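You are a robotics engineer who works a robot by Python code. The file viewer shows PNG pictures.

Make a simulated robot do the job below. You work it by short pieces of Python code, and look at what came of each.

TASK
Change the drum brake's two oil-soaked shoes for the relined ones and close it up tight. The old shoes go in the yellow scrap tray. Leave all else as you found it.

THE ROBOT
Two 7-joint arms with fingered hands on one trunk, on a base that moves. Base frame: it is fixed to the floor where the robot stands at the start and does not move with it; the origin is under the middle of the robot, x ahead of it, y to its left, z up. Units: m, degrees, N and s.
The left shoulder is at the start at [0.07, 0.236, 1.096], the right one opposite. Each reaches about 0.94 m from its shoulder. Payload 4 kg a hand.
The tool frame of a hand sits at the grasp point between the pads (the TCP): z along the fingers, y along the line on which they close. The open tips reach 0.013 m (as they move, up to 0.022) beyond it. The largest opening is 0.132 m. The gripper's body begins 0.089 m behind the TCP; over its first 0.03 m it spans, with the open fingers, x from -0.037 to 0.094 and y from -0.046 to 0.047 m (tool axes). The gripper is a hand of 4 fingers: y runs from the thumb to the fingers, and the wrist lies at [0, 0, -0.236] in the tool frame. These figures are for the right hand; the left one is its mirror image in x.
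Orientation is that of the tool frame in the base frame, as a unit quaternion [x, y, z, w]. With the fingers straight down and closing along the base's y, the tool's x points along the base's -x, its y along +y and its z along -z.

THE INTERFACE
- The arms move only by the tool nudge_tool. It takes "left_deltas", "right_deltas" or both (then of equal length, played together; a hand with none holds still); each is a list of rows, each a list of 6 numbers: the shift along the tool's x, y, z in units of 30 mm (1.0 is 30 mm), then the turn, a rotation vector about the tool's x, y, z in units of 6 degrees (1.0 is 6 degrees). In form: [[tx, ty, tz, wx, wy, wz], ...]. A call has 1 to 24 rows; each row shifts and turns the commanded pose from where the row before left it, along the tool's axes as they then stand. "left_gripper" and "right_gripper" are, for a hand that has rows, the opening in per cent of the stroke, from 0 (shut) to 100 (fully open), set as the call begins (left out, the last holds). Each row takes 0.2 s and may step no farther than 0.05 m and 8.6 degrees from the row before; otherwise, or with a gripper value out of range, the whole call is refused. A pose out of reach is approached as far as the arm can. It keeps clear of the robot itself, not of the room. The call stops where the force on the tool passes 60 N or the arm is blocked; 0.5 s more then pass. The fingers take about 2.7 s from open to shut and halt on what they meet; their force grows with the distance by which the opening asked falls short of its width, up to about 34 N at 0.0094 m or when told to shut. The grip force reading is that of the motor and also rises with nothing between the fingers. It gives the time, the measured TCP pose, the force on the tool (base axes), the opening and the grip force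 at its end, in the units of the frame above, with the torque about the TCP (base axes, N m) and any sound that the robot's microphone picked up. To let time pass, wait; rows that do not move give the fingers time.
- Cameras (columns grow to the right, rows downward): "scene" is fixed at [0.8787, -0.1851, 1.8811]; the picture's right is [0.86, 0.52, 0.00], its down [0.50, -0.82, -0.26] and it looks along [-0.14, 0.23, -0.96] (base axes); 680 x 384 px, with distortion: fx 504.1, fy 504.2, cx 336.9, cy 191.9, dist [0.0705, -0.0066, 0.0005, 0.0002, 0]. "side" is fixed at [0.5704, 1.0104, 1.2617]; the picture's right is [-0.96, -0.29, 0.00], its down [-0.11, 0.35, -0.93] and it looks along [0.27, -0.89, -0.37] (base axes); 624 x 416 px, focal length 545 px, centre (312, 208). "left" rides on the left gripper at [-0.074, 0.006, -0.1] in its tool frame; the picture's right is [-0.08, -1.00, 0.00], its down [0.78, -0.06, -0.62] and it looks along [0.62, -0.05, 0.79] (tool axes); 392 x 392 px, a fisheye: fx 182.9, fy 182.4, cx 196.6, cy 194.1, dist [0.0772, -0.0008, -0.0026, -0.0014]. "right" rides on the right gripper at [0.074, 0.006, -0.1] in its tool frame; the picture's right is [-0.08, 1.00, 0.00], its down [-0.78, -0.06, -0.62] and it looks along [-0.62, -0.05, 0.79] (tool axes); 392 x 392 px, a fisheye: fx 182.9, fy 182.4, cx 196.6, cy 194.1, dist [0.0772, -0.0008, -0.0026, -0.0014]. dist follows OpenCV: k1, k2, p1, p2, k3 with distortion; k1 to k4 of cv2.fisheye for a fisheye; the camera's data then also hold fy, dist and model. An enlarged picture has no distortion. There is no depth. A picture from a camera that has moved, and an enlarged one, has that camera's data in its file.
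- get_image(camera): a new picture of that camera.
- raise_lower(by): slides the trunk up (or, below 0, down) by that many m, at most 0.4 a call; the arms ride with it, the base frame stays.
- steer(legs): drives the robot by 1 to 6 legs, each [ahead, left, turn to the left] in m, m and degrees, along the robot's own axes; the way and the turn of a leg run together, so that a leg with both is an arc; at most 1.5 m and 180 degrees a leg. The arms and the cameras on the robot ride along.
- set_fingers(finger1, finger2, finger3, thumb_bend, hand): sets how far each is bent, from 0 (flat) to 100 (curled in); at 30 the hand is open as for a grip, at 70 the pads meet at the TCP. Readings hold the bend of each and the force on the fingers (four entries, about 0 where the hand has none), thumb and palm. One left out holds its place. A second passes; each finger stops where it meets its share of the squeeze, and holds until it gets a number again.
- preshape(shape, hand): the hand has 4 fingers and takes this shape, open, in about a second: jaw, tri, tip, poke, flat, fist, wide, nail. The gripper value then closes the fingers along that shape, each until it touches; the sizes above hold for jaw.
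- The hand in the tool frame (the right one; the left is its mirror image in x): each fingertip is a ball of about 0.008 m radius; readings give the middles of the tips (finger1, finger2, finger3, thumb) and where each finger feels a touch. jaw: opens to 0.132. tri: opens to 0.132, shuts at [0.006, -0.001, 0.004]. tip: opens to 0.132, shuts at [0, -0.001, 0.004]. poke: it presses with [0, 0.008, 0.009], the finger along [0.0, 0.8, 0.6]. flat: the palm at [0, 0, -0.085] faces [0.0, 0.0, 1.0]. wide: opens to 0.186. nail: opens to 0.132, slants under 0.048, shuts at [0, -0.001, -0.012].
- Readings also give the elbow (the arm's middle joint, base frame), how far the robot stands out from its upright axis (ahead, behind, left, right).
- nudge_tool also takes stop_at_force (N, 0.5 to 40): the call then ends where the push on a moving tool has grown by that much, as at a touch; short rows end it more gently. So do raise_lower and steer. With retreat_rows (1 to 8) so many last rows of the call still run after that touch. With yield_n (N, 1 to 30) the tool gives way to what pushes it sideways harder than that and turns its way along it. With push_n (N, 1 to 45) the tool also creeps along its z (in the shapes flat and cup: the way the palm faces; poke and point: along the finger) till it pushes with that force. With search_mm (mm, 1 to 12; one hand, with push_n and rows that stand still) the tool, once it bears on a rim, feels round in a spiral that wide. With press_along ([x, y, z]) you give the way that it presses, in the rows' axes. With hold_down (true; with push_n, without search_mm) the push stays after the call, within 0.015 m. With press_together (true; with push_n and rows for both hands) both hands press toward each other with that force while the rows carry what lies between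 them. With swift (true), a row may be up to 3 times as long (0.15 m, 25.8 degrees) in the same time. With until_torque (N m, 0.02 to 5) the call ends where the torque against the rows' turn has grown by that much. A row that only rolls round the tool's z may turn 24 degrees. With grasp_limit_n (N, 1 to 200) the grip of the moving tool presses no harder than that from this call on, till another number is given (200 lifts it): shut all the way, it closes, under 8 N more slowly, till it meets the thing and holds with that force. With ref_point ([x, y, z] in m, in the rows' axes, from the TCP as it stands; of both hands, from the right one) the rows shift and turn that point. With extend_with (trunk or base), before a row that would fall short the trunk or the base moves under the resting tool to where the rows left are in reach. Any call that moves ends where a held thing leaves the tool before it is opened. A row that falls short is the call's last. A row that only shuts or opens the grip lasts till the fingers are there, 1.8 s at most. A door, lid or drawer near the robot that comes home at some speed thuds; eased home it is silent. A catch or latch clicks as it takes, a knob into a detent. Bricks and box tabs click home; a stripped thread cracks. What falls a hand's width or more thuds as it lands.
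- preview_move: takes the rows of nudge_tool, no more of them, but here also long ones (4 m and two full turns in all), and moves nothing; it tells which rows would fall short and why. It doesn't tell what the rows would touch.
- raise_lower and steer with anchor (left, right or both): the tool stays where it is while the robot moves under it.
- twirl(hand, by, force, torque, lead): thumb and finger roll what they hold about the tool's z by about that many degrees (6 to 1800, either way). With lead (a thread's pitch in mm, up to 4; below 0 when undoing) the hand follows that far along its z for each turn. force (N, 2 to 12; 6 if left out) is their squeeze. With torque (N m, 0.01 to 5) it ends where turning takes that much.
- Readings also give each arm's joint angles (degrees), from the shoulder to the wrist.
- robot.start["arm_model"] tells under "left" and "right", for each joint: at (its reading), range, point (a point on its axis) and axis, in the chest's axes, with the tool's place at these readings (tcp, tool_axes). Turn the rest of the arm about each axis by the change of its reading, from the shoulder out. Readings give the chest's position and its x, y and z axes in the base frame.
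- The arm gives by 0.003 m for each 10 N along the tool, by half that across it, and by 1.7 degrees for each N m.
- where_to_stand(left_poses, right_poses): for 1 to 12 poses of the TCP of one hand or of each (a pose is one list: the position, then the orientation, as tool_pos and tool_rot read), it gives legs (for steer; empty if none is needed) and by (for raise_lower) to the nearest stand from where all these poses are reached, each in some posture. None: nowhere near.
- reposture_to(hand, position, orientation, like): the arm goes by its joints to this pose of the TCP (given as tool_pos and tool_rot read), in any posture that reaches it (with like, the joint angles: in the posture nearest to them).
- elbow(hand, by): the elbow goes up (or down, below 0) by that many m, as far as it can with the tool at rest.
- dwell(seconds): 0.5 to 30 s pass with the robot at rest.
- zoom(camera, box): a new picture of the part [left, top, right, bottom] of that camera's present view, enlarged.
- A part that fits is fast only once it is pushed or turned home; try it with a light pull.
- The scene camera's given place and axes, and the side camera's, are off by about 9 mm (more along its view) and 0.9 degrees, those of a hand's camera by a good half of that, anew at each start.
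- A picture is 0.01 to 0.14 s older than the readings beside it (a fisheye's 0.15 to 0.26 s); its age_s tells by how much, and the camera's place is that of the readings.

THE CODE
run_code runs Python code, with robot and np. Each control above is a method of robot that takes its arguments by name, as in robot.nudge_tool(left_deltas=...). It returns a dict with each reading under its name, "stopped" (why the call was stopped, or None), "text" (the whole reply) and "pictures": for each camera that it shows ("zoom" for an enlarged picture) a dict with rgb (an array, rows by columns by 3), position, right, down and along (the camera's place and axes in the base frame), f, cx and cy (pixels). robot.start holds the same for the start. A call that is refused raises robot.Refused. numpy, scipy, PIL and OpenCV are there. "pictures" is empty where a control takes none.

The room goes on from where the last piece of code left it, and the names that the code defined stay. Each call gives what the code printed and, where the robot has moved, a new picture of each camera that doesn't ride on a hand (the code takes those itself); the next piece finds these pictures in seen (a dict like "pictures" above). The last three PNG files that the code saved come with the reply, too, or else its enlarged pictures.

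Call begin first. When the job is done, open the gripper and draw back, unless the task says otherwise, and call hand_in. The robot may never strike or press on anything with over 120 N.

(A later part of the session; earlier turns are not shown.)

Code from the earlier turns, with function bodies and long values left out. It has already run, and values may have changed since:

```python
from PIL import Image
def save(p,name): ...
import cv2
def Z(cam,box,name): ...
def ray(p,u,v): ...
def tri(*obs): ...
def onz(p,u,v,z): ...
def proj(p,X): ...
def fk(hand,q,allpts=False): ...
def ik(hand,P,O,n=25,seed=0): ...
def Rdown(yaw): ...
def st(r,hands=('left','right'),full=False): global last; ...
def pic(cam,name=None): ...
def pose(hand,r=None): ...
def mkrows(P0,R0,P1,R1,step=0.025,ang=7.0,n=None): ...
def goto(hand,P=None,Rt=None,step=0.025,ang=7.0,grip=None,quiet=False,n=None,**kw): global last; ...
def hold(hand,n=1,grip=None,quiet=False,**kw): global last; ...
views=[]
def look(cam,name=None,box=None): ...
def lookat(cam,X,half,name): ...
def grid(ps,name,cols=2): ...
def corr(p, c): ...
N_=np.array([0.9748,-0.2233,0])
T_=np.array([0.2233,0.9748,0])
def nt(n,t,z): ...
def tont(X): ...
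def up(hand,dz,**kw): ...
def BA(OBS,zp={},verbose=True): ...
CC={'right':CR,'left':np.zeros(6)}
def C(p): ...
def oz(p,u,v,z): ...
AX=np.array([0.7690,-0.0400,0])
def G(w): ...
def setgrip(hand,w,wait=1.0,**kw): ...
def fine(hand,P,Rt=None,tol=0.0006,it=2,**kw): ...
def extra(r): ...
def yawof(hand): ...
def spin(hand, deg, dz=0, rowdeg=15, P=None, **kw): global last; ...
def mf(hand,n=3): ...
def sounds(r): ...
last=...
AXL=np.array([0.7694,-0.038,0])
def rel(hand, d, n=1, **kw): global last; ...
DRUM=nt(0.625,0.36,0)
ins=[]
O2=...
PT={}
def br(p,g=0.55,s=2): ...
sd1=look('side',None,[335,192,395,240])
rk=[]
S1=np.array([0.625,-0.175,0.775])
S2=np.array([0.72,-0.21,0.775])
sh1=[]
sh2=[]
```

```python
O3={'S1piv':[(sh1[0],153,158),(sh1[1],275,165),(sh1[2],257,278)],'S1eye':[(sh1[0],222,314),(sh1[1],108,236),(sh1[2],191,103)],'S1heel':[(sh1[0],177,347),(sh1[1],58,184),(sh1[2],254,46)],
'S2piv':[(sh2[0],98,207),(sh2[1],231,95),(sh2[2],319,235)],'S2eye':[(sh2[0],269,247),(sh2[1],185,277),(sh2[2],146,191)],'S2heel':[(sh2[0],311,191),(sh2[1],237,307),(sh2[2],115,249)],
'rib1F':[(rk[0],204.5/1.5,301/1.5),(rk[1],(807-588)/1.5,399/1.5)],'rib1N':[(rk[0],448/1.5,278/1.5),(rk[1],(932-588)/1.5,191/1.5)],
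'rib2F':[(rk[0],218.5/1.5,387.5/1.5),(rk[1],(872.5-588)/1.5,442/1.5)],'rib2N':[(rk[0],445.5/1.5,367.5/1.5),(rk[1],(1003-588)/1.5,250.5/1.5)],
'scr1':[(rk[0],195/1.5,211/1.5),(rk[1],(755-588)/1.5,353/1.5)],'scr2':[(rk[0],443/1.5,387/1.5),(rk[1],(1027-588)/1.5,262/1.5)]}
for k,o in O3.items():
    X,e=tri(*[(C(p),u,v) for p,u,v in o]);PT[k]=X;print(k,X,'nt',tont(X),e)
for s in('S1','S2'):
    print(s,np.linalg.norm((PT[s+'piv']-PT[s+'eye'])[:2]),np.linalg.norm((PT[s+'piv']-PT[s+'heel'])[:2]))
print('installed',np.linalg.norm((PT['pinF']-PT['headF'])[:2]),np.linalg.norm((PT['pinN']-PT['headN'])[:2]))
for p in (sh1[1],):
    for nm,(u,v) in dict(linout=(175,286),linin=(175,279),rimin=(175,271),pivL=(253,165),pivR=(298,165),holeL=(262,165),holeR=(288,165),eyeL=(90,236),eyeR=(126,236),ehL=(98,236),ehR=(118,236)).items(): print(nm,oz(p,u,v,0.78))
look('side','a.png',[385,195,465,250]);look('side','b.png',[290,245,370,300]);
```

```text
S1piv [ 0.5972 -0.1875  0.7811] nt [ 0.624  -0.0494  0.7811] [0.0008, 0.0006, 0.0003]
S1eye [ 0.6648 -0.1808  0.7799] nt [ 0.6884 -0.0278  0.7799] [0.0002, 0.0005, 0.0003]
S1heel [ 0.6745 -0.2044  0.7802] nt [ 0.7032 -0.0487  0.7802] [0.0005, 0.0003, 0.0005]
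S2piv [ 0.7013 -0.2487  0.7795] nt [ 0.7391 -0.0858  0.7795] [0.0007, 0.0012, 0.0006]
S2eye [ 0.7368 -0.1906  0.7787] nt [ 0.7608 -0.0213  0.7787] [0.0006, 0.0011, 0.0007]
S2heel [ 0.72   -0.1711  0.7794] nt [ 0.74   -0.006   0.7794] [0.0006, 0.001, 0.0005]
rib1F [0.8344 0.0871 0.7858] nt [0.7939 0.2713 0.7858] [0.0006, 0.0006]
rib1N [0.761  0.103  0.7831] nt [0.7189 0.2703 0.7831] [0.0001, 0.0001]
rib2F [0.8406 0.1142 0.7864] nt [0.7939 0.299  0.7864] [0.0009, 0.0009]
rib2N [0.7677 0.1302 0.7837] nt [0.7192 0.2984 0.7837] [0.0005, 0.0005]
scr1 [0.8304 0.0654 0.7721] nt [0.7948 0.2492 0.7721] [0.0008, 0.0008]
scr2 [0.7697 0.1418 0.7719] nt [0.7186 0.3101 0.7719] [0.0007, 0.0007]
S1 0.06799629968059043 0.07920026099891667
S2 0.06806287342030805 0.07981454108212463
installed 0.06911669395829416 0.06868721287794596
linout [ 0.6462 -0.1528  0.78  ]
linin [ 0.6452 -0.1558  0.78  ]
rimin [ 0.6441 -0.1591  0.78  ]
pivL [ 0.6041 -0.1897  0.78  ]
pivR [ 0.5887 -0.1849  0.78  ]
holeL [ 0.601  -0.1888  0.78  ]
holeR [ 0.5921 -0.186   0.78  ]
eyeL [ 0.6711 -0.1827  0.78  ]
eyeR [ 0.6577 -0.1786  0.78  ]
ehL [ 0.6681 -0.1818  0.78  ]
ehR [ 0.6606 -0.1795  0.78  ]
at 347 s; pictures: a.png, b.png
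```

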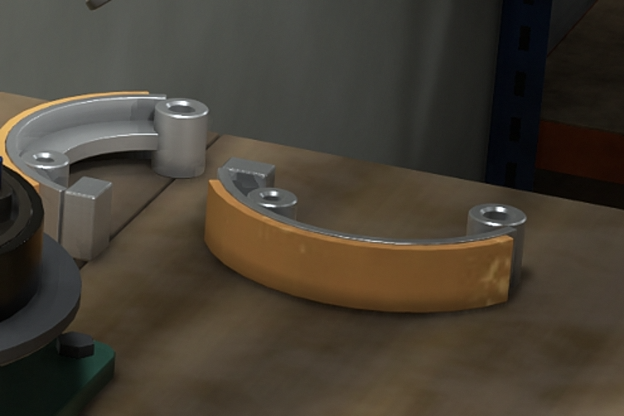

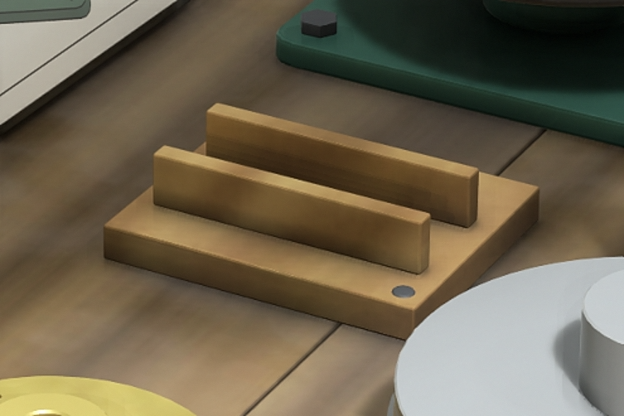

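```python
def circ(pts):
    pts=np.array(pts)[:,:2];A=np.c_[2*pts,np.ones(len(pts))];s=np.linalg.lstsq(A,(pts**2).sum(1),rcond=None)[0]
    r=np.sqrt(s[2]+s[0]**2+s[1]**2);return s[:2],r,np.linalg.norm(pts-s[:2],axis=1)-r
AXR=np.array([0.7689,-0.0392,0])
pp=[tont(oz(ins[3],u/2,v/2,0.8275)-AXR) for u,v in [(281,480),(300,425),(350,368),(430,339),(500,355),(555,405),(585,460),(295,555)]]
print(np.array(pp));print(circ(pp))
pp=[tont(oz(ins[1],u/2,v/2,0.8275)-AXR) for u,v in [(300,302),(370,295),(440,315),(500,370),(525,440),(505,530),(440,586),(360,603)]]
print(np.array(pp));print(circ(pp))
goto('right',nt(0.62,-0.17,1.02),77,ang=8,quiet=True)
st(robot.preshape(shape='tip',hand='left'),('left',))
setgrip('left',0.080)
goto('left',AXL+[0,0,1.0],77,quiet=True)
goto('left',AXL-0.009*T_+[0,0,0.90],77)
pl=lookat('left',AXL+[0,0,0.82],70,None);Image.fromarray(br(pl,0.7)).save('a.png')
sd1=look('side',None,[325,165,425,250]);Image.fromarray(br(sd1,0.7,1.5)).save('b.png')
```

```text
[[-0.0273  0.0071  0.8275]
 [-0.0178  0.0155  0.8275]
 [-0.0035  0.0209  0.8275]
 [ 0.0127  0.0188  0.8275]
 [ 0.0233  0.0102  0.8275]
 [ 0.0293 -0.0036  0.8275]
 [ 0.0308 -0.017   0.8275]
 [-0.0336 -0.0093  0.8275]]
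(array([-0.0011, -0.0112]), np.float64(0.03215667820914943), array([-0.0002, -0.0007, -0.    ,  0.0008,  0.0003, -0.0009,  0.0002,
        0.0005]))
[[-0.0306 -0.0199  0.8275]
 [-0.0309 -0.0069  0.8275]
 [-0.0265  0.0058  0.8275]
 [-0.0155  0.0168  0.8275]
 [-0.0012  0.0217  0.8275]
 [ 0.0185  0.0176  0.8275]
 [ 0.0314  0.003   0.8275]
 [ 0.0345 -0.0154  0.8275]]
(array([ 0.0017, -0.0114]), np.float64(0.03313680830161073), array([ 0.0003, -0.0002, -0.0002, -0.0001,  0.0001,  0.0003, -0.0002,
       -0.0001]))
t 351.1 stopped: None
  left pos [0.6868, 0.3132, 1.0405] yaw 76.9 z [ 0.     0.003 -1.   ] F [0.2, -0.4, -0.3] M [0.01, 0.02, -0.02] gap 0.1314 grip 0.1
gap 0.0806 grip 0.0 ff [0.1, 0.1, 0.0, 0.0, 0.1, 0.0] tips [[-0.0225, 0.1027, -0.0132], [-0.0012, 0.0475, 0.0054], [0.023, 0.1011, -0.0105], [0.0002, -0.0503, 0.0028]] F [-0.1, -0.7, -0.3] M [0.01, 0.0, 0.02]
t 359.7 stopped: None
  left pos [0.7657, -0.0491, 0.9] yaw 76.9 z [ 0.  0. -1.] F [-1.3, 0.1, 0.9] M [-0.03, 0.02, -0.01] gap 0.0806 grip 0.1
   left joints allow a turn about the tool's z of [170.0, -190.0]
at 360 s; pictures: scene, side, a.png, b.png
```

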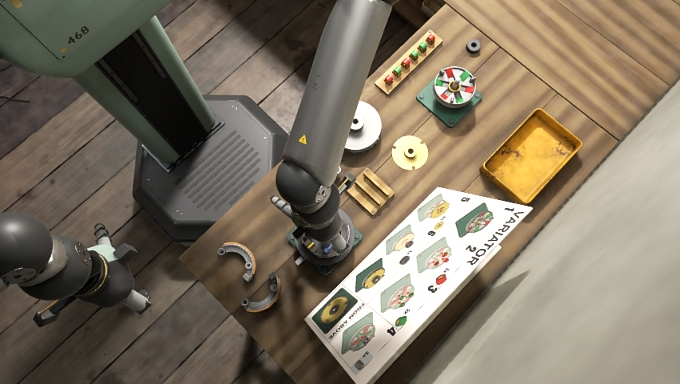

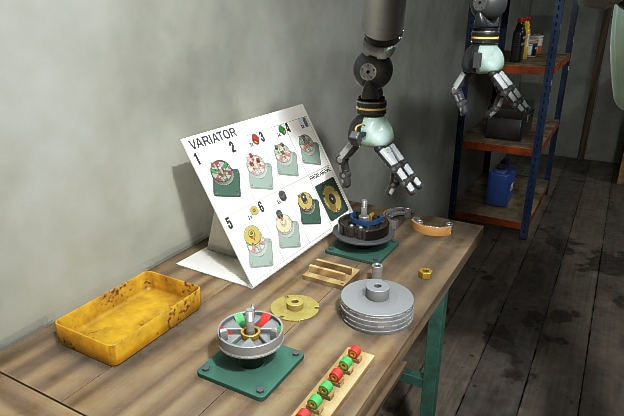

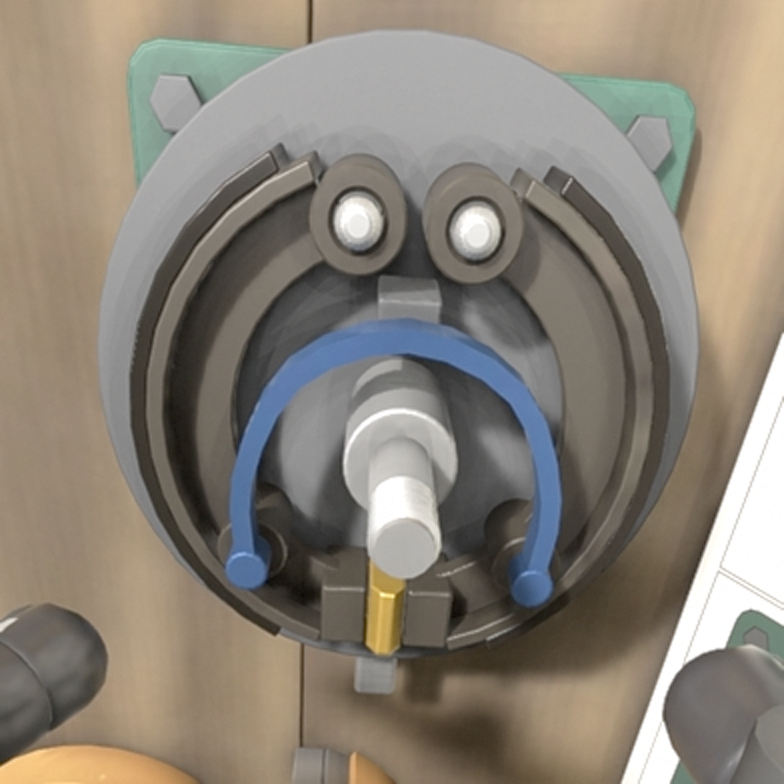

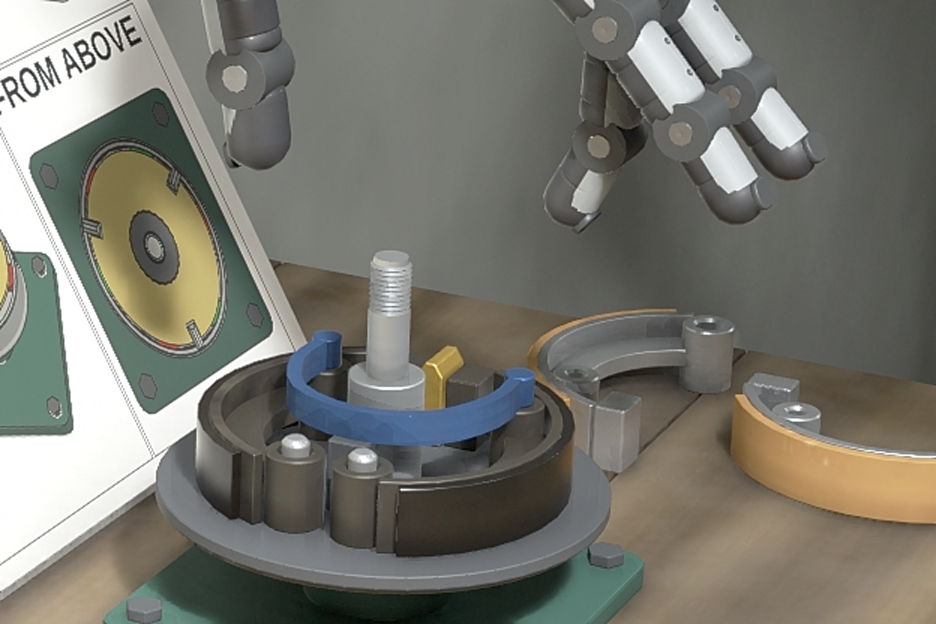

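```python
for nm,(u,v,z) in dict(pinN=(357,225,.8235),pinF=(477,232,.8235),headN=(247,568,.8285),headF=(532,586,.8285),stud=(406,547,.8695)).items():
    print(nm,tont(oz(pl,u/2,v/2,z)-AXL))
setgrip('left',0.075)
SPR=AXL-0.0105*T_-0.0014*N_
fine('left',SPR+[0,0,0.85],77.5)
print(last['left_fingertips'])
r=goto('left',SPR+[0,0,0.826],77.5,step=0.001,stop_at_force=1.5)
print(last['left_finger forces'],last.get('left_touch'))
pl2=look('left',None,[116,110,276,270]);Image.fromarray(br(pl2,0.7)).save('a.png')
sd1=look('side',None,[330,185,410,250]);Image.fromarray(br(sd1,0.7,1.5)).save('b.png')
```

```text
pinN [-0.0112  0.0371  0.8235]
pinF [0.0103 0.0377 0.8235]
headN [-0.0316 -0.0294  0.8285]
headF [ 0.0319 -0.0291  0.8285]
stud [ 0.0001 -0.0021  0.8695]
gap 0.0742 grip 0.1 ff [0.0, 0.0, 0.0, 0.0, 0.0, 0.1] tips [[-0.023, 0.1026, -0.0128], [0.0004, 0.045, 0.0047], [0.0225, 0.103, -0.0119], [0.0, -0.0468, 0.004]] F [0.3, 0.0, 0.7] M [-0.02, -0.01, 0.0]
t 363.1 stopped: None
  left pos [0.7669, -0.0467, 0.8511] yaw 77.7 z [-0.001  0.002 -1.   ] F [0.4, 0.6, 0.1] M [-0.01, 0.03, -0.03] gap 0.0742 grip 0.1
   left joints allow a turn about the tool's z of [170.0, -200.0]
[[-0.023, 0.1026, -0.0128], [0.0004, 0.045, 0.0047], [0.0225, 0.103, -0.0119], [0.0, -0.0468, 0.004]]
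t 366.2 stopped: stopped in row 13 (left hand): the force on the tool changed by as much as was asked; the commanded pose now lies on the row's line, as far along as the tool got
  left pos [0.7663, -0.0469, 0.838] yaw 77.5 z [-0.001  0.002 -1.   ] F [-0.3, 0.1, 0.7] M [0.01, 0.04, 0.0] gap 0.0743 grip 0.0
   left joints allow a turn about the tool's z of [170.0, -200.0]
   stopped in row 13 (left hand) the force on the tool changed by as much as was asked; the commanded pose now lies on the row's line, as far along as the tool got
[0.0, 0.1, 0.1, 0.0, 0.0, 0.0] None
at 366 s; pictures: scene, side, a.png, b.png
```

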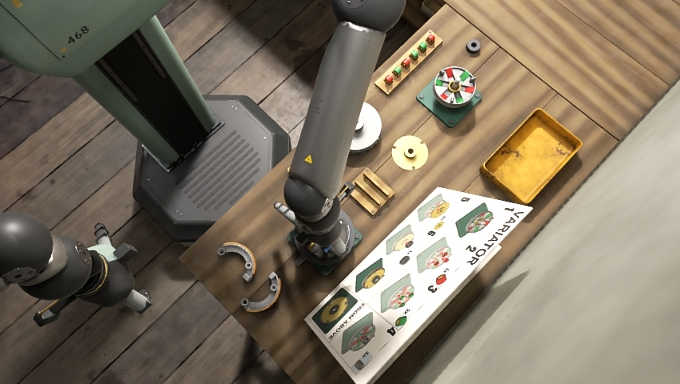

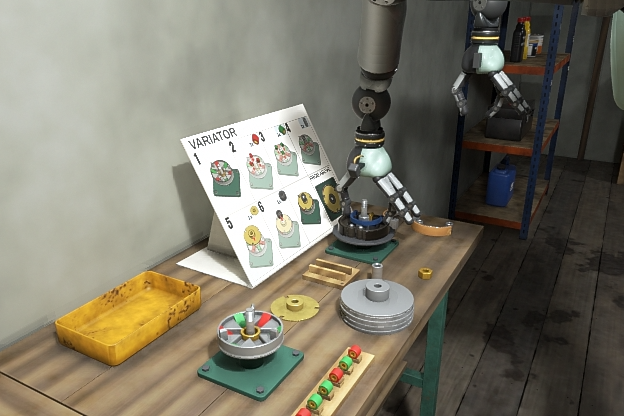

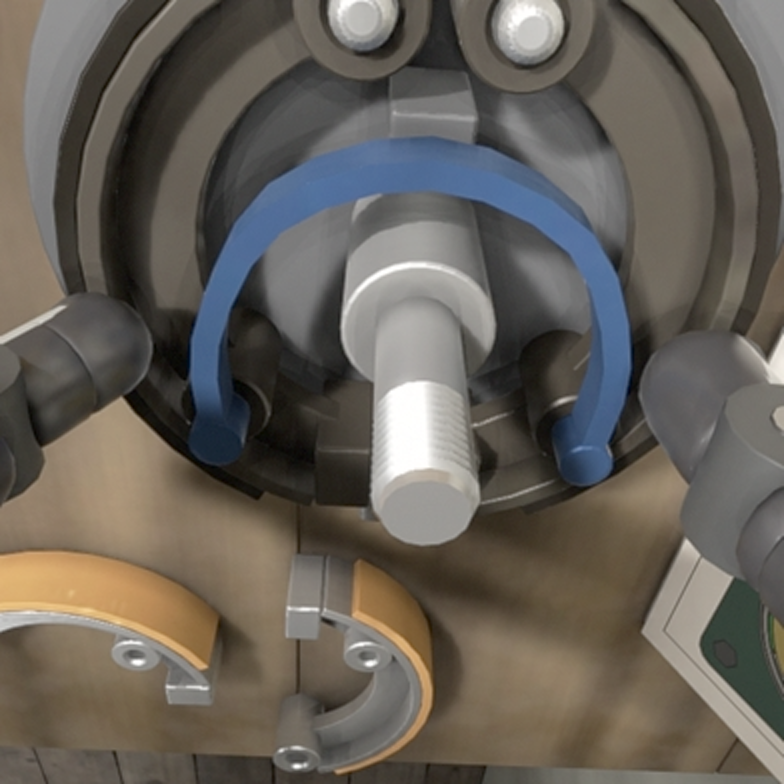

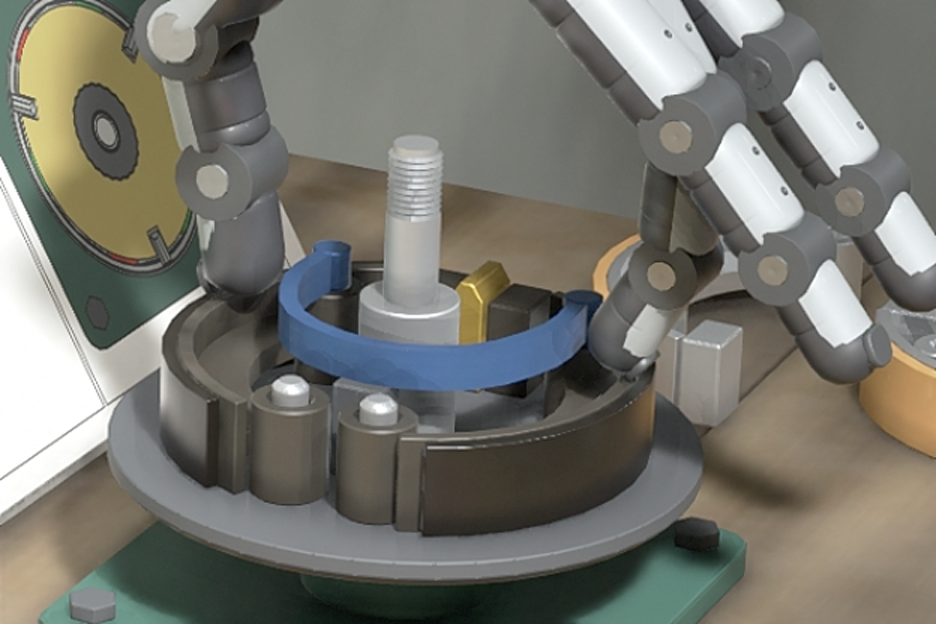

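```python
def intool(p,u,v,zt):
    # point on the pixel's ray with tool z = zt, in the tool frame (independent of the pose reading)
    q=dict(p); hand=p['cam']; 
    q['position']=CAMT[hand]['position'];q['right']=CAMT[hand]['right'];q['down']=CAMT[hand]['down'];q['along']=CAMT[hand]['along']
    return onz(corr(q,CC[hand]),u,v,zt)
def toolcam(p):
    q=dict(p); hand=p['cam']; q.update(CAMT[hand]); return corr(q,CC[hand])
CAMT={}
for hand in('left','right'):
    vs=[p for p in views if p.get('cam')==hand]
    d={'position':np.mean([p['tool'][1].inv().apply(p['position']-p['tool'][0]) for p in vs],0)}
    for k in('right','down','along'): d[k]=np.mean([p['tool'][1].inv().apply(p[k]) for p in vs],0)
    CAMT[hand]=d;print(hand,len(vs),d)
for zt in (0.009,0.006):
  print(zt,[intool(pl2,u/2,v/2,zt) for u,v in ((217,440),(585,463),(420,178),(206,370),(615,380))])
print('tips',[2*proj(toolcam(pl2),np.array(t)) for t in (last['left_fingertips'][1],last['left_fingertips'][3])])
print('stud',intool(pl2,426/2,508/2,-0.0315),intool(pl2,426/2,508/2,-0.035))
```

```text
left 11 {'position': array([-0.0746,  0.0057, -0.0989]), 'right': array([-0.0777, -0.997 , -0.0003]), 'down': array([ 0.785 , -0.061 , -0.6165]), 'along': array([ 0.6146, -0.0482,  0.7874])}
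right 31 {'position': array([ 0.0739,  0.0058, -0.0998]), 'right': array([-0.0771,  0.997 ,  0.0001]), 'down': array([-0.7849, -0.0607, -0.6166]), 'along': array([-0.6148, -0.0476,  0.7873])}
0.009 [array([0.0202, 0.0311, 0.009 ]), array([ 0.0208, -0.0338,  0.009 ]), array([-0.0293,  0.0005,  0.009 ]), array([0.0054, 0.0319, 0.009 ]), array([ 0.0024, -0.0347,  0.009 ])]
0.006 [array([0.0176, 0.0304, 0.006 ]), array([ 0.0182, -0.0327,  0.006 ]), array([-0.0304,  0.0007,  0.006 ]), array([0.0032, 0.0313, 0.006 ]), array([ 0.0003, -0.0335,  0.006 ])]
tips [array([112.6457, 354.5561]), array([701.1624, 390.7152])]
stud [-0.0062 -0.0013 -0.0315] [-0.0097 -0.0009 -0.035 ]
at 366 s; pictures: none, as the robot has not moved
```

```python
setgrip('left',0.0,grasp_limit_n=7)
print(last.get('left_touch'),mf('left'),pose('left')[0])
pl3=look('left',None,[116,110,276,270]);Image.fromarray(br(pl3,0.7)).save('a.png')
sd1=look('side',None,[330,185,410,250]);Image.fromarray(br(sd1,0.7,1.5)).save('b.png')
```

```text
gap 0.0615 grip 7.0 ff [0.0, 6.1, 0.0, 0.1, 6.1, 0.1] tips [[-0.0223, 0.0807, 0.0024], [-0.0001, 0.0367, 0.0047], [0.022, 0.0809, 0.0031], [-0.0001, -0.0415, 0.0033]] F [0.3, 0.1, -0.3] M [0.03, -0.01, 0.01]
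[None, [0.0009, 0.0319, 0.0052], None, [0.0014, -0.0352, 0.0049]] [-0.11 -0.12 -0.16] [ 0.7664 -0.0469  0.838 ]
at 369 s; pictures: scene, side, a.png, b.png
```

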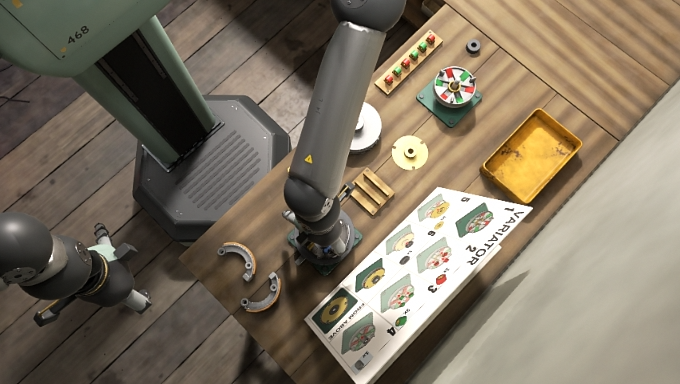

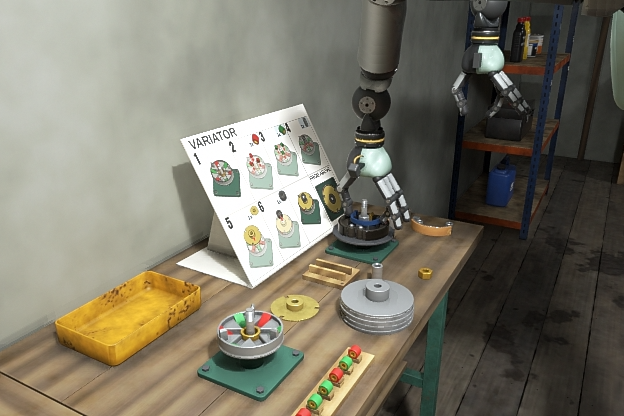

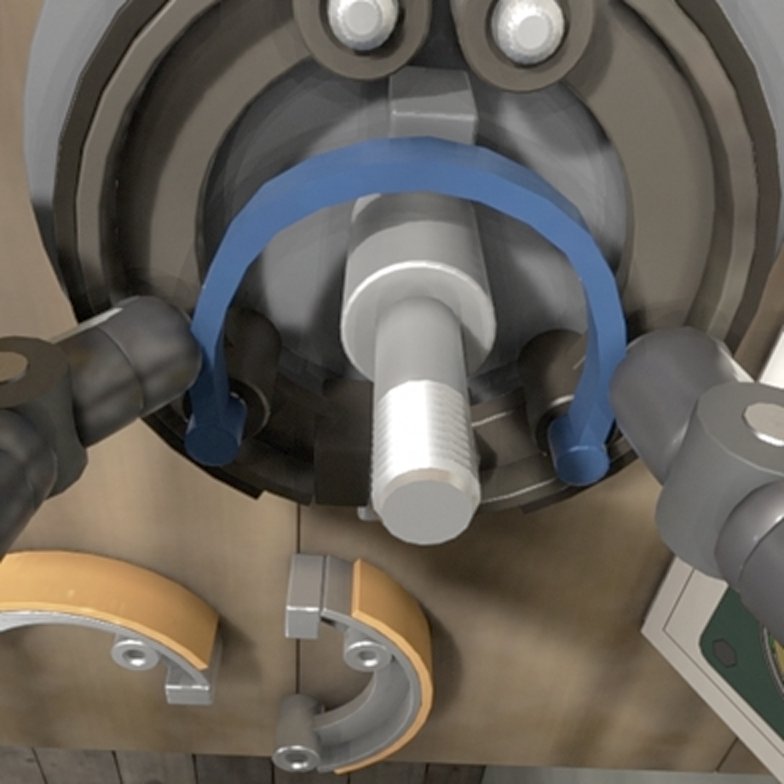

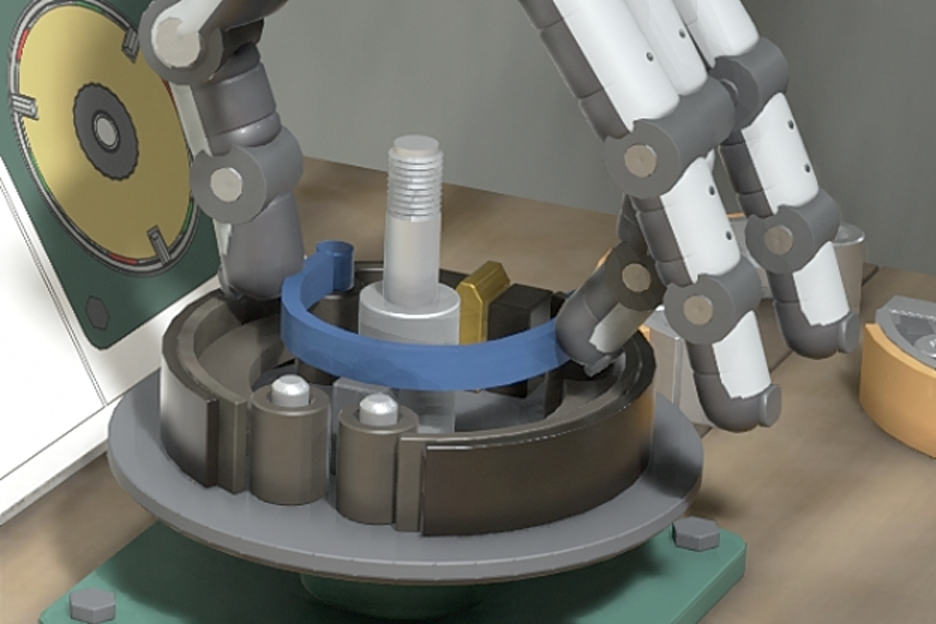

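```python
hold('left',3,grip=0,grasp_limit_n=1,quiet=True)
print(last['left_finger_gap'],last['left_grip_force'],last['left_finger forces'])
r=rel('left',[0,0,-0.003],5,stop_at_force=5);print(pose('left')[0],r['stopped'],mf('left'),last.get('left_touch'),last['left_fingertips'])
setgrip('left',0.0,grasp_limit_n=8)
print(last.get('left_touch'),mf('left'),pose('left')[0])
pl3=look('left',None,[116,110,276,270]);Image.fromarray(br(pl3,0.7)).save('a.png')
sd1=look('side',None,[330,185,410,250]);Image.fromarray(br(sd1,0.7,1.5)).save('b.png')
```

```text
0.0631 1.3 [0.0, 1.9, 0.1, 0.0, 1.9, 0.0]
[ 0.7664 -0.0467  0.8376] None [-0.19  0.38  4.7 ] [None, [0.0012, 0.0328, 0.0052], None, [0.003, -0.0416, 0.01]] [[-0.0236, 0.0985, -0.0087], [0.0001, 0.0387, 0.0062], [0.0226, 0.0986, -0.0101], [0.0007, -0.0419, 0.003]]
gap 0.0614 grip 7.8 ff [0.1, 7.3, 0.0, 0.0, 10.0, 0.1] tips [[-0.0225, 0.0835, 0.0016], [0.0, 0.0368, 0.0053], [0.0222, 0.0782, 0.0024], [0.0007, -0.0419, 0.003]] F [0.1, -0.4, 5.0] M [-0.05, -0.14, 0.01]
[None, [0.001, 0.0323, 0.0055], None, [0.0021, -0.0384, 0.0067]] [ 0.76 -0.11  3.6 ] [ 0.7676 -0.0465  0.8368]
at 375 s; pictures: scene, side, a.png, b.png
```

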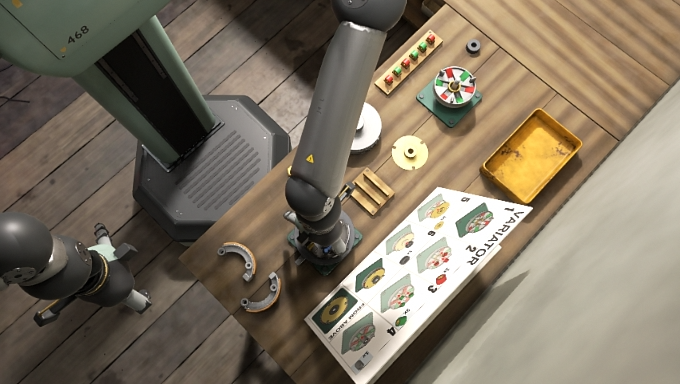

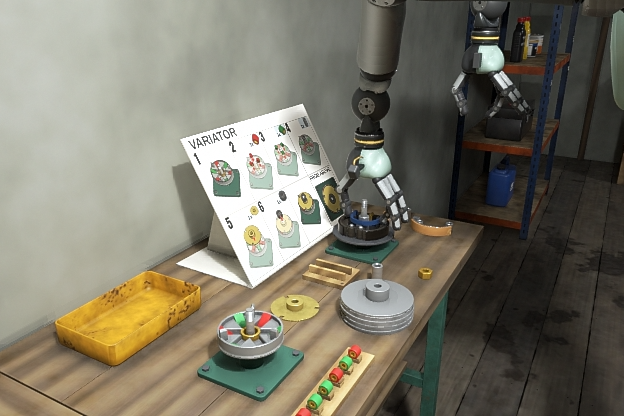

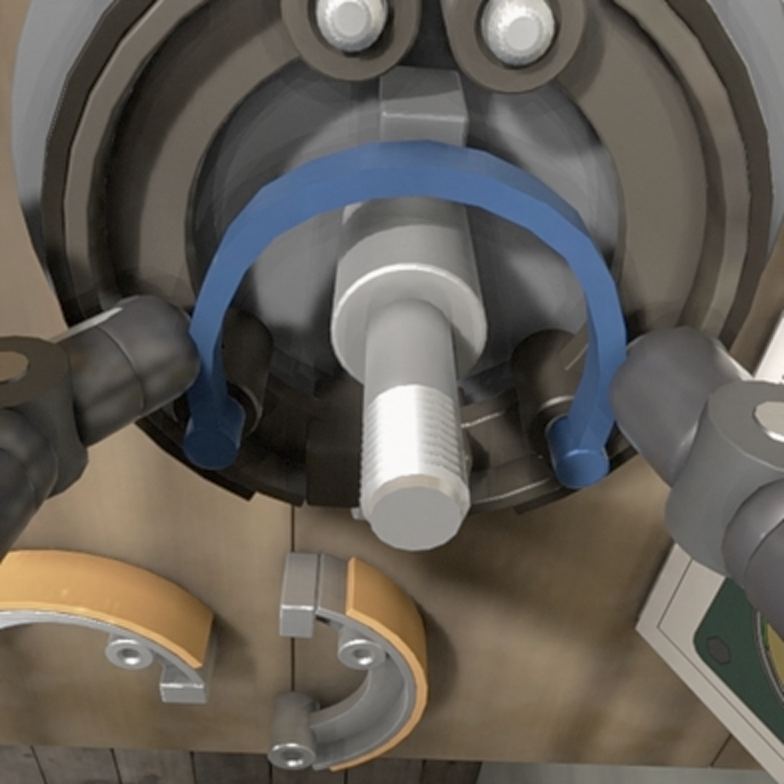

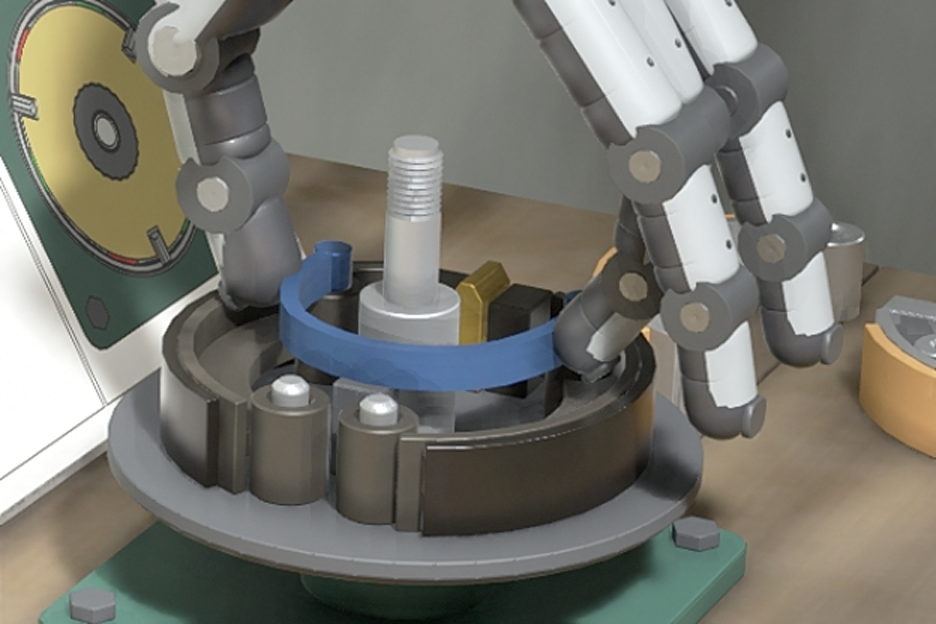

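```python
SPRGRASP=pose('left'); SPRPIC=pl3
ims=[]
for i in range(4):
    r=rel('left',[0,0,0.003],4,stop_at_force=8)
    print(pose('left')[0],r['stopped'],mf('left'),last.get('left_touch'),last['left_finger_gap'],sounds(r))
    ims.append(br(look('side',None,[335,185,405,240]),0.7,1))
    if r['stopped']: break
grid(ims,'b.png')
pl4=look('left',None,[116,110,276,270]);Image.fromarray(br(pl4,0.7)).save('a.png')
```

```text
[ 0.7666 -0.0457  0.8377] None [ 0.15 -0.1  -0.1 ] [None, [0.001, 0.0317, 0.0046], None, [0.001, -0.0338, 0.0042]] 0.0754 []
[ 0.7662 -0.046   0.8407] None [-0.49  0.02 -0.37] [None, [0.0015, 0.0324, 0.0057], None, [0.0006, -0.0343, 0.0045]] 0.0754 []
[ 0.7656 -0.0469  0.8421] None [ 0.31  0.26 -0.6 ] [None, [0.0003, 0.0319, 0.0046], None, [0.0008, -0.0336, 0.0042]] 0.0754 []
[ 0.7657 -0.0466  0.8468] None [-0.4  -0.01 -0.72] [None, [0.0013, 0.0318, 0.0052], None, [0.0002, -0.0343, 0.0037]] 0.0754 []
at 382 s; pictures: scene, side, b.png, a.png
```

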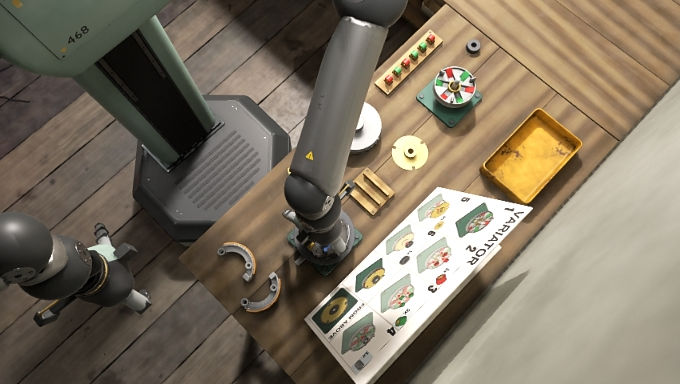

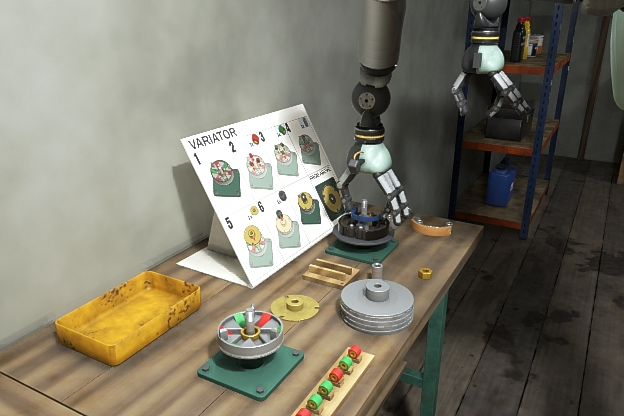

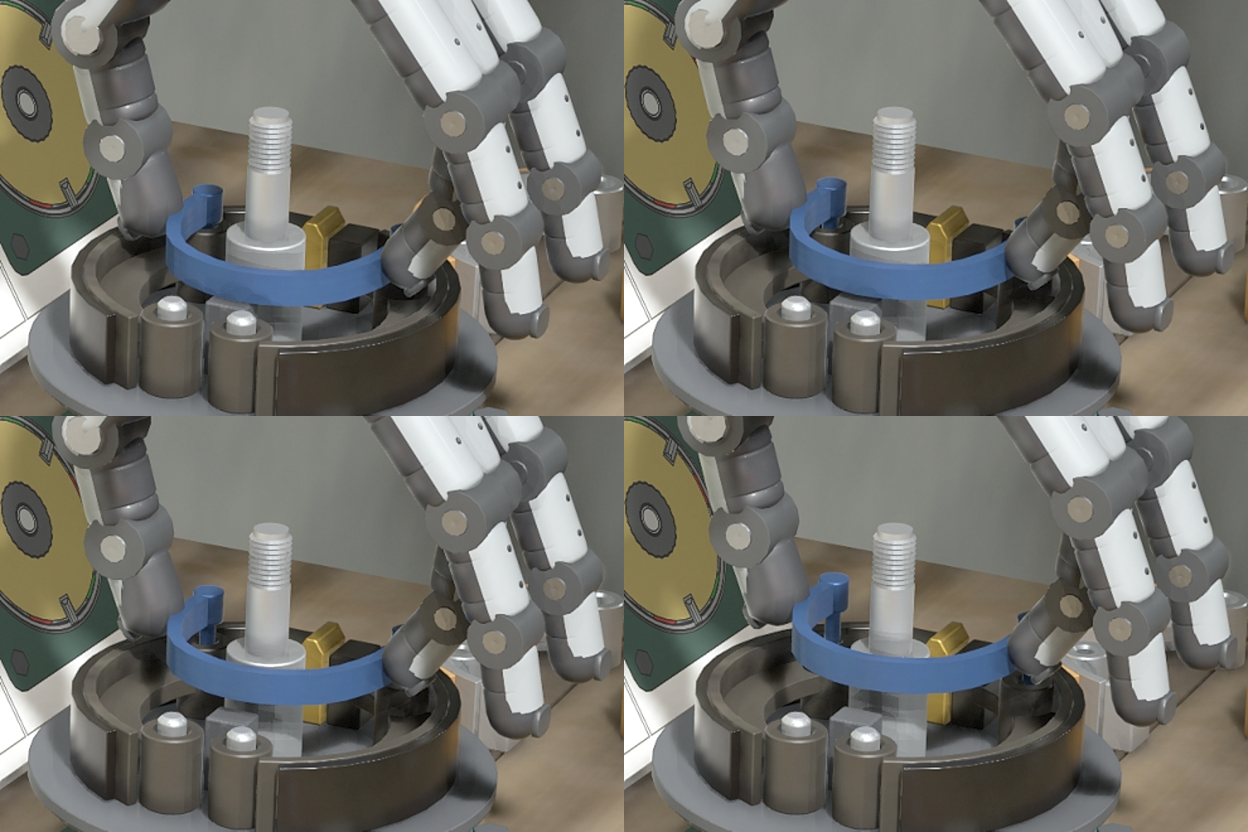

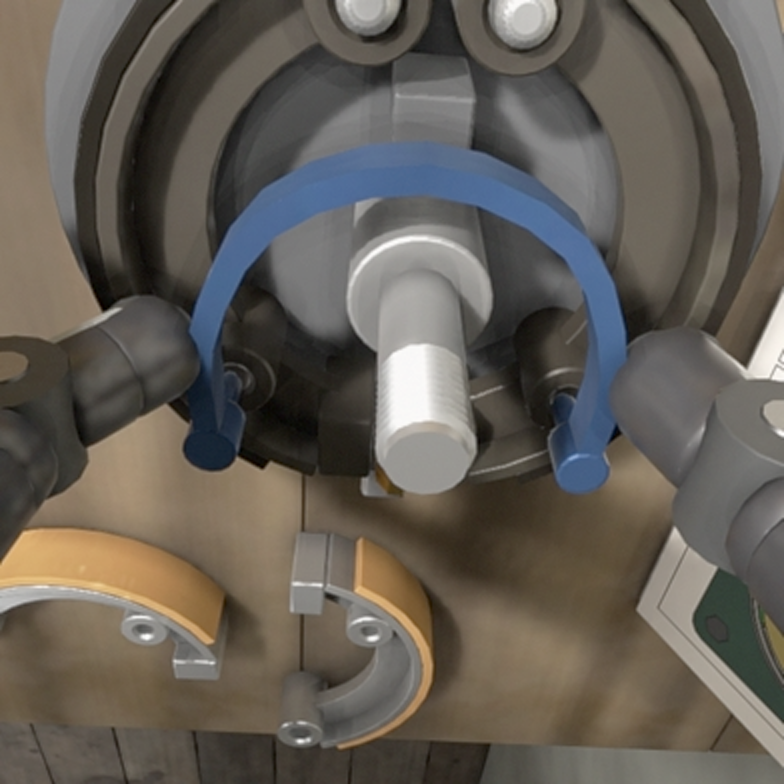

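```python
r=rel('left',[0,0,0.012],10,stop_at_force=3);print(pose('left')[0],r['stopped'],mf('left'))
s1=look('side',None,[335,180,405,235])
r=rel('left',[0,0,0.055],12,stop_at_force=3);print(pose('left')[0],r['stopped'],mf('left'),last.get('left_touch'))
s2=look('side',None,[335,155,405,210])
grid([br(s1,.7,1),br(s2,.7,1)],'a.png')
RACK=nt(0.7565-0.0014,0.278,0)
goto('left',RACK+[0,0,0.915],77.5,step=0.012,quiet=True)
fine('left',RACK+[0,0,0.825],77.5,step=0.008)
pl5=look('left',None,[106,90,286,270]);Image.fromarray(br(pl5,0.7)).save('b.png')
Image.fromarray(br(look('side',None,[295,225,375,295]),.7,1.3)).save('c.png')
```

```text
[ 0.7655 -0.0475  0.8587] None [-0.14  0.22 -0.4 ]
[ 0.766  -0.0463  0.9135] None [-0.12  0.04 -0.41] [None, [0.001, 0.0325, 0.005], None, [0.0003, -0.0343, 0.0037]]
t 394.6 stopped: None
  left pos [0.7987, 0.1019, 0.8241] yaw 77.7 z [ 0.002  0.001 -1.   ] F [-1.0, -0.2, -0.4] M [0.02, -0.01, -0.01] gap 0.0754 grip 8.0
   left_touch [None, [0.0016, 0.0327, 0.0053], None, [0.0007, -0.0335, 0.0035]]
   left joints allow a turn about the tool's z of [150.0, -210.0]
at 395 s; pictures: scene, side, a.png, b.png, c.png
```

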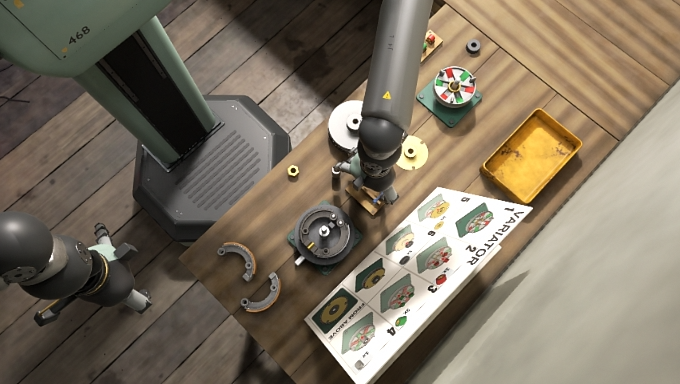

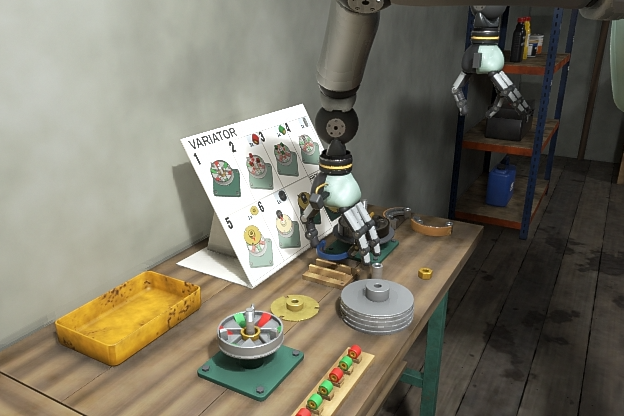

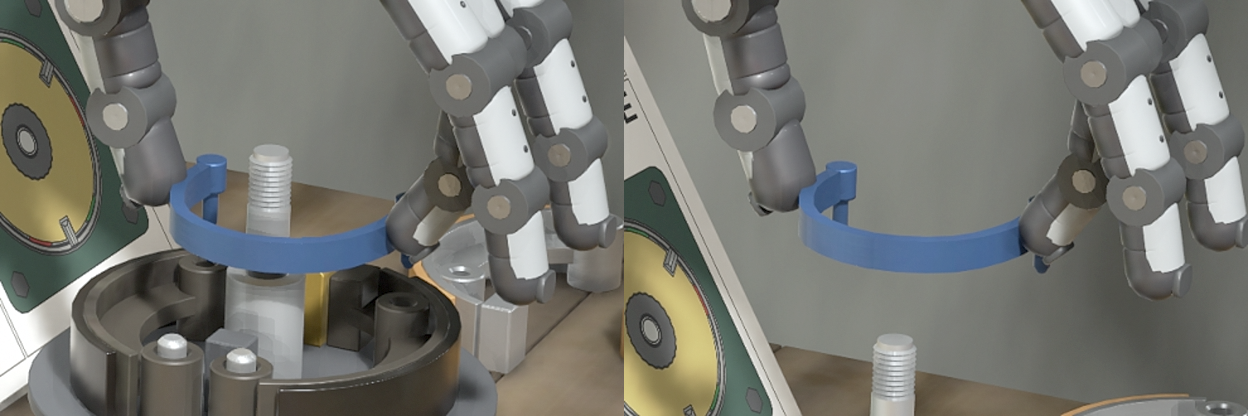

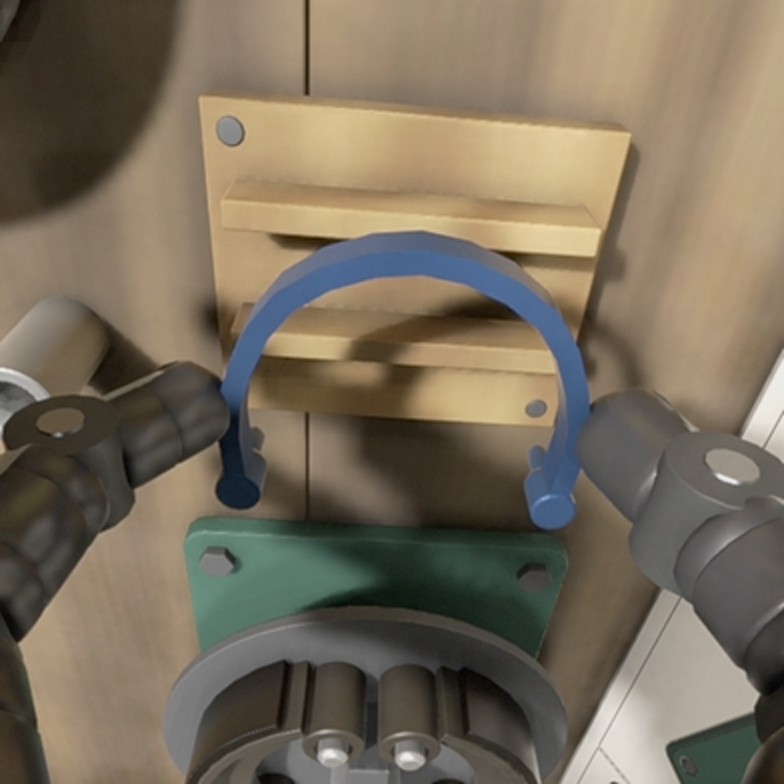

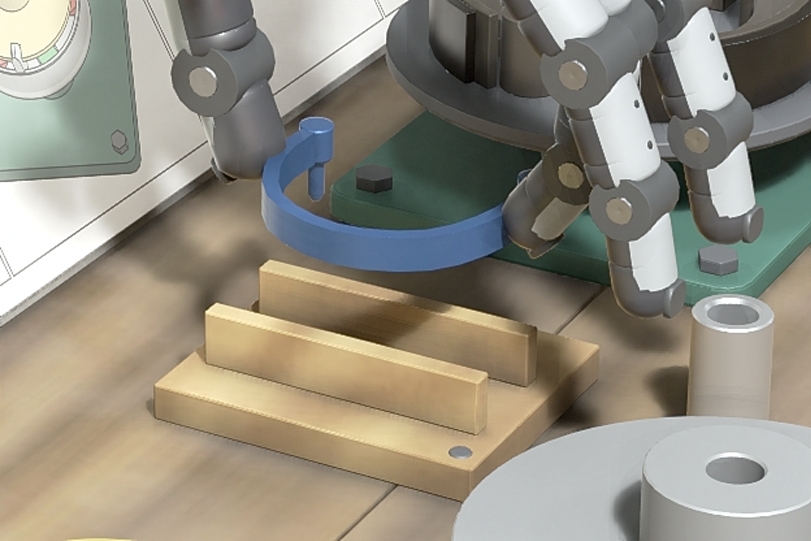

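```python
r=rel('left',[0,0,-0.009],6,stop_at_force=1.5);print(pose('left')[0],r['stopped'])
r=robot.set_fingers(finger1=0,finger3=0,hand='left');st(r,('left',),True)
r=hold('left',4)
pl5=look('left',None,[106,90,286,270]);Image.fromarray(br(pl5,0.7)).save('b.png')
Image.fromarray(br(look('side',None,[305,225,405,295]),.7,1.3)).save('c.png')
```

```text
[0.7989 0.1025 0.8159] None
t 397.3 stopped: None
  left pos [0.7988, 0.1023, 0.8161] yaw 77.7 z [ 0.002  0.001 -1.   ] F [-0.8, 0.4, -0.2] M [0.01, 0.01, 0.05] gap 0.121 grip 7.4
     q [93.1, 26.4, -126.7, 91.0, -54.6, 1.9, -25.1] ff [0.1, 7.5, 0.0, 0.0, 7.1, 0.1] tips [[-0.022, 0.0913, -0.0035], [0.0001, 0.0366, 0.0035], [0.0228, 0.091, -0.004], [0.0003, -0.0414, 0.0044]] bend [13.0, 53.0, 13.0, 50.0]
   left_mean force [0.05, -0.07, -0.5]
   left_touch [None, [0.0004, 0.031, 0.0053], None, [0.0, -0.0357, 0.006]]
   right_mean force [-0.14, 0.05, 0.08]
t 398.2 stopped: None
  left pos [0.7988, 0.1023, 0.816] yaw 77.7 z [ 0.002  0.001 -1.   ] F [-0.9, 0.2, 0.2] M [-0.01, 0.01, -0.02] gap 0.1225 grip 7.6
     q [93.1, 26.4, -126.7, 91.0, -54.6, 1.9, -25.1] ff [0.1, 7.5, 0.1, 0.1, 7.1, 0.0] tips [[-0.0237, 0.0931, -0.0058], [0.0001, 0.0366, 0.0035], [0.0236, 0.0938, -0.006], [0.0003, -0.0414, 0.0044]] bend [12.0, 53.0, 11.0, 50.0]
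   left_mean force [0.1, 0.02, -0.28]
   left_touch [None, [0.0009, 0.0313, 0.005], None, [0.0011, -0.0355, 0.0068]]
   right_mean force [-0.12, -0.07, 0.41]
   left joints allow a turn about the tool's z of [150.0, -210.0]
at 398 s; pictures: scene, side, b.png, c.png
```

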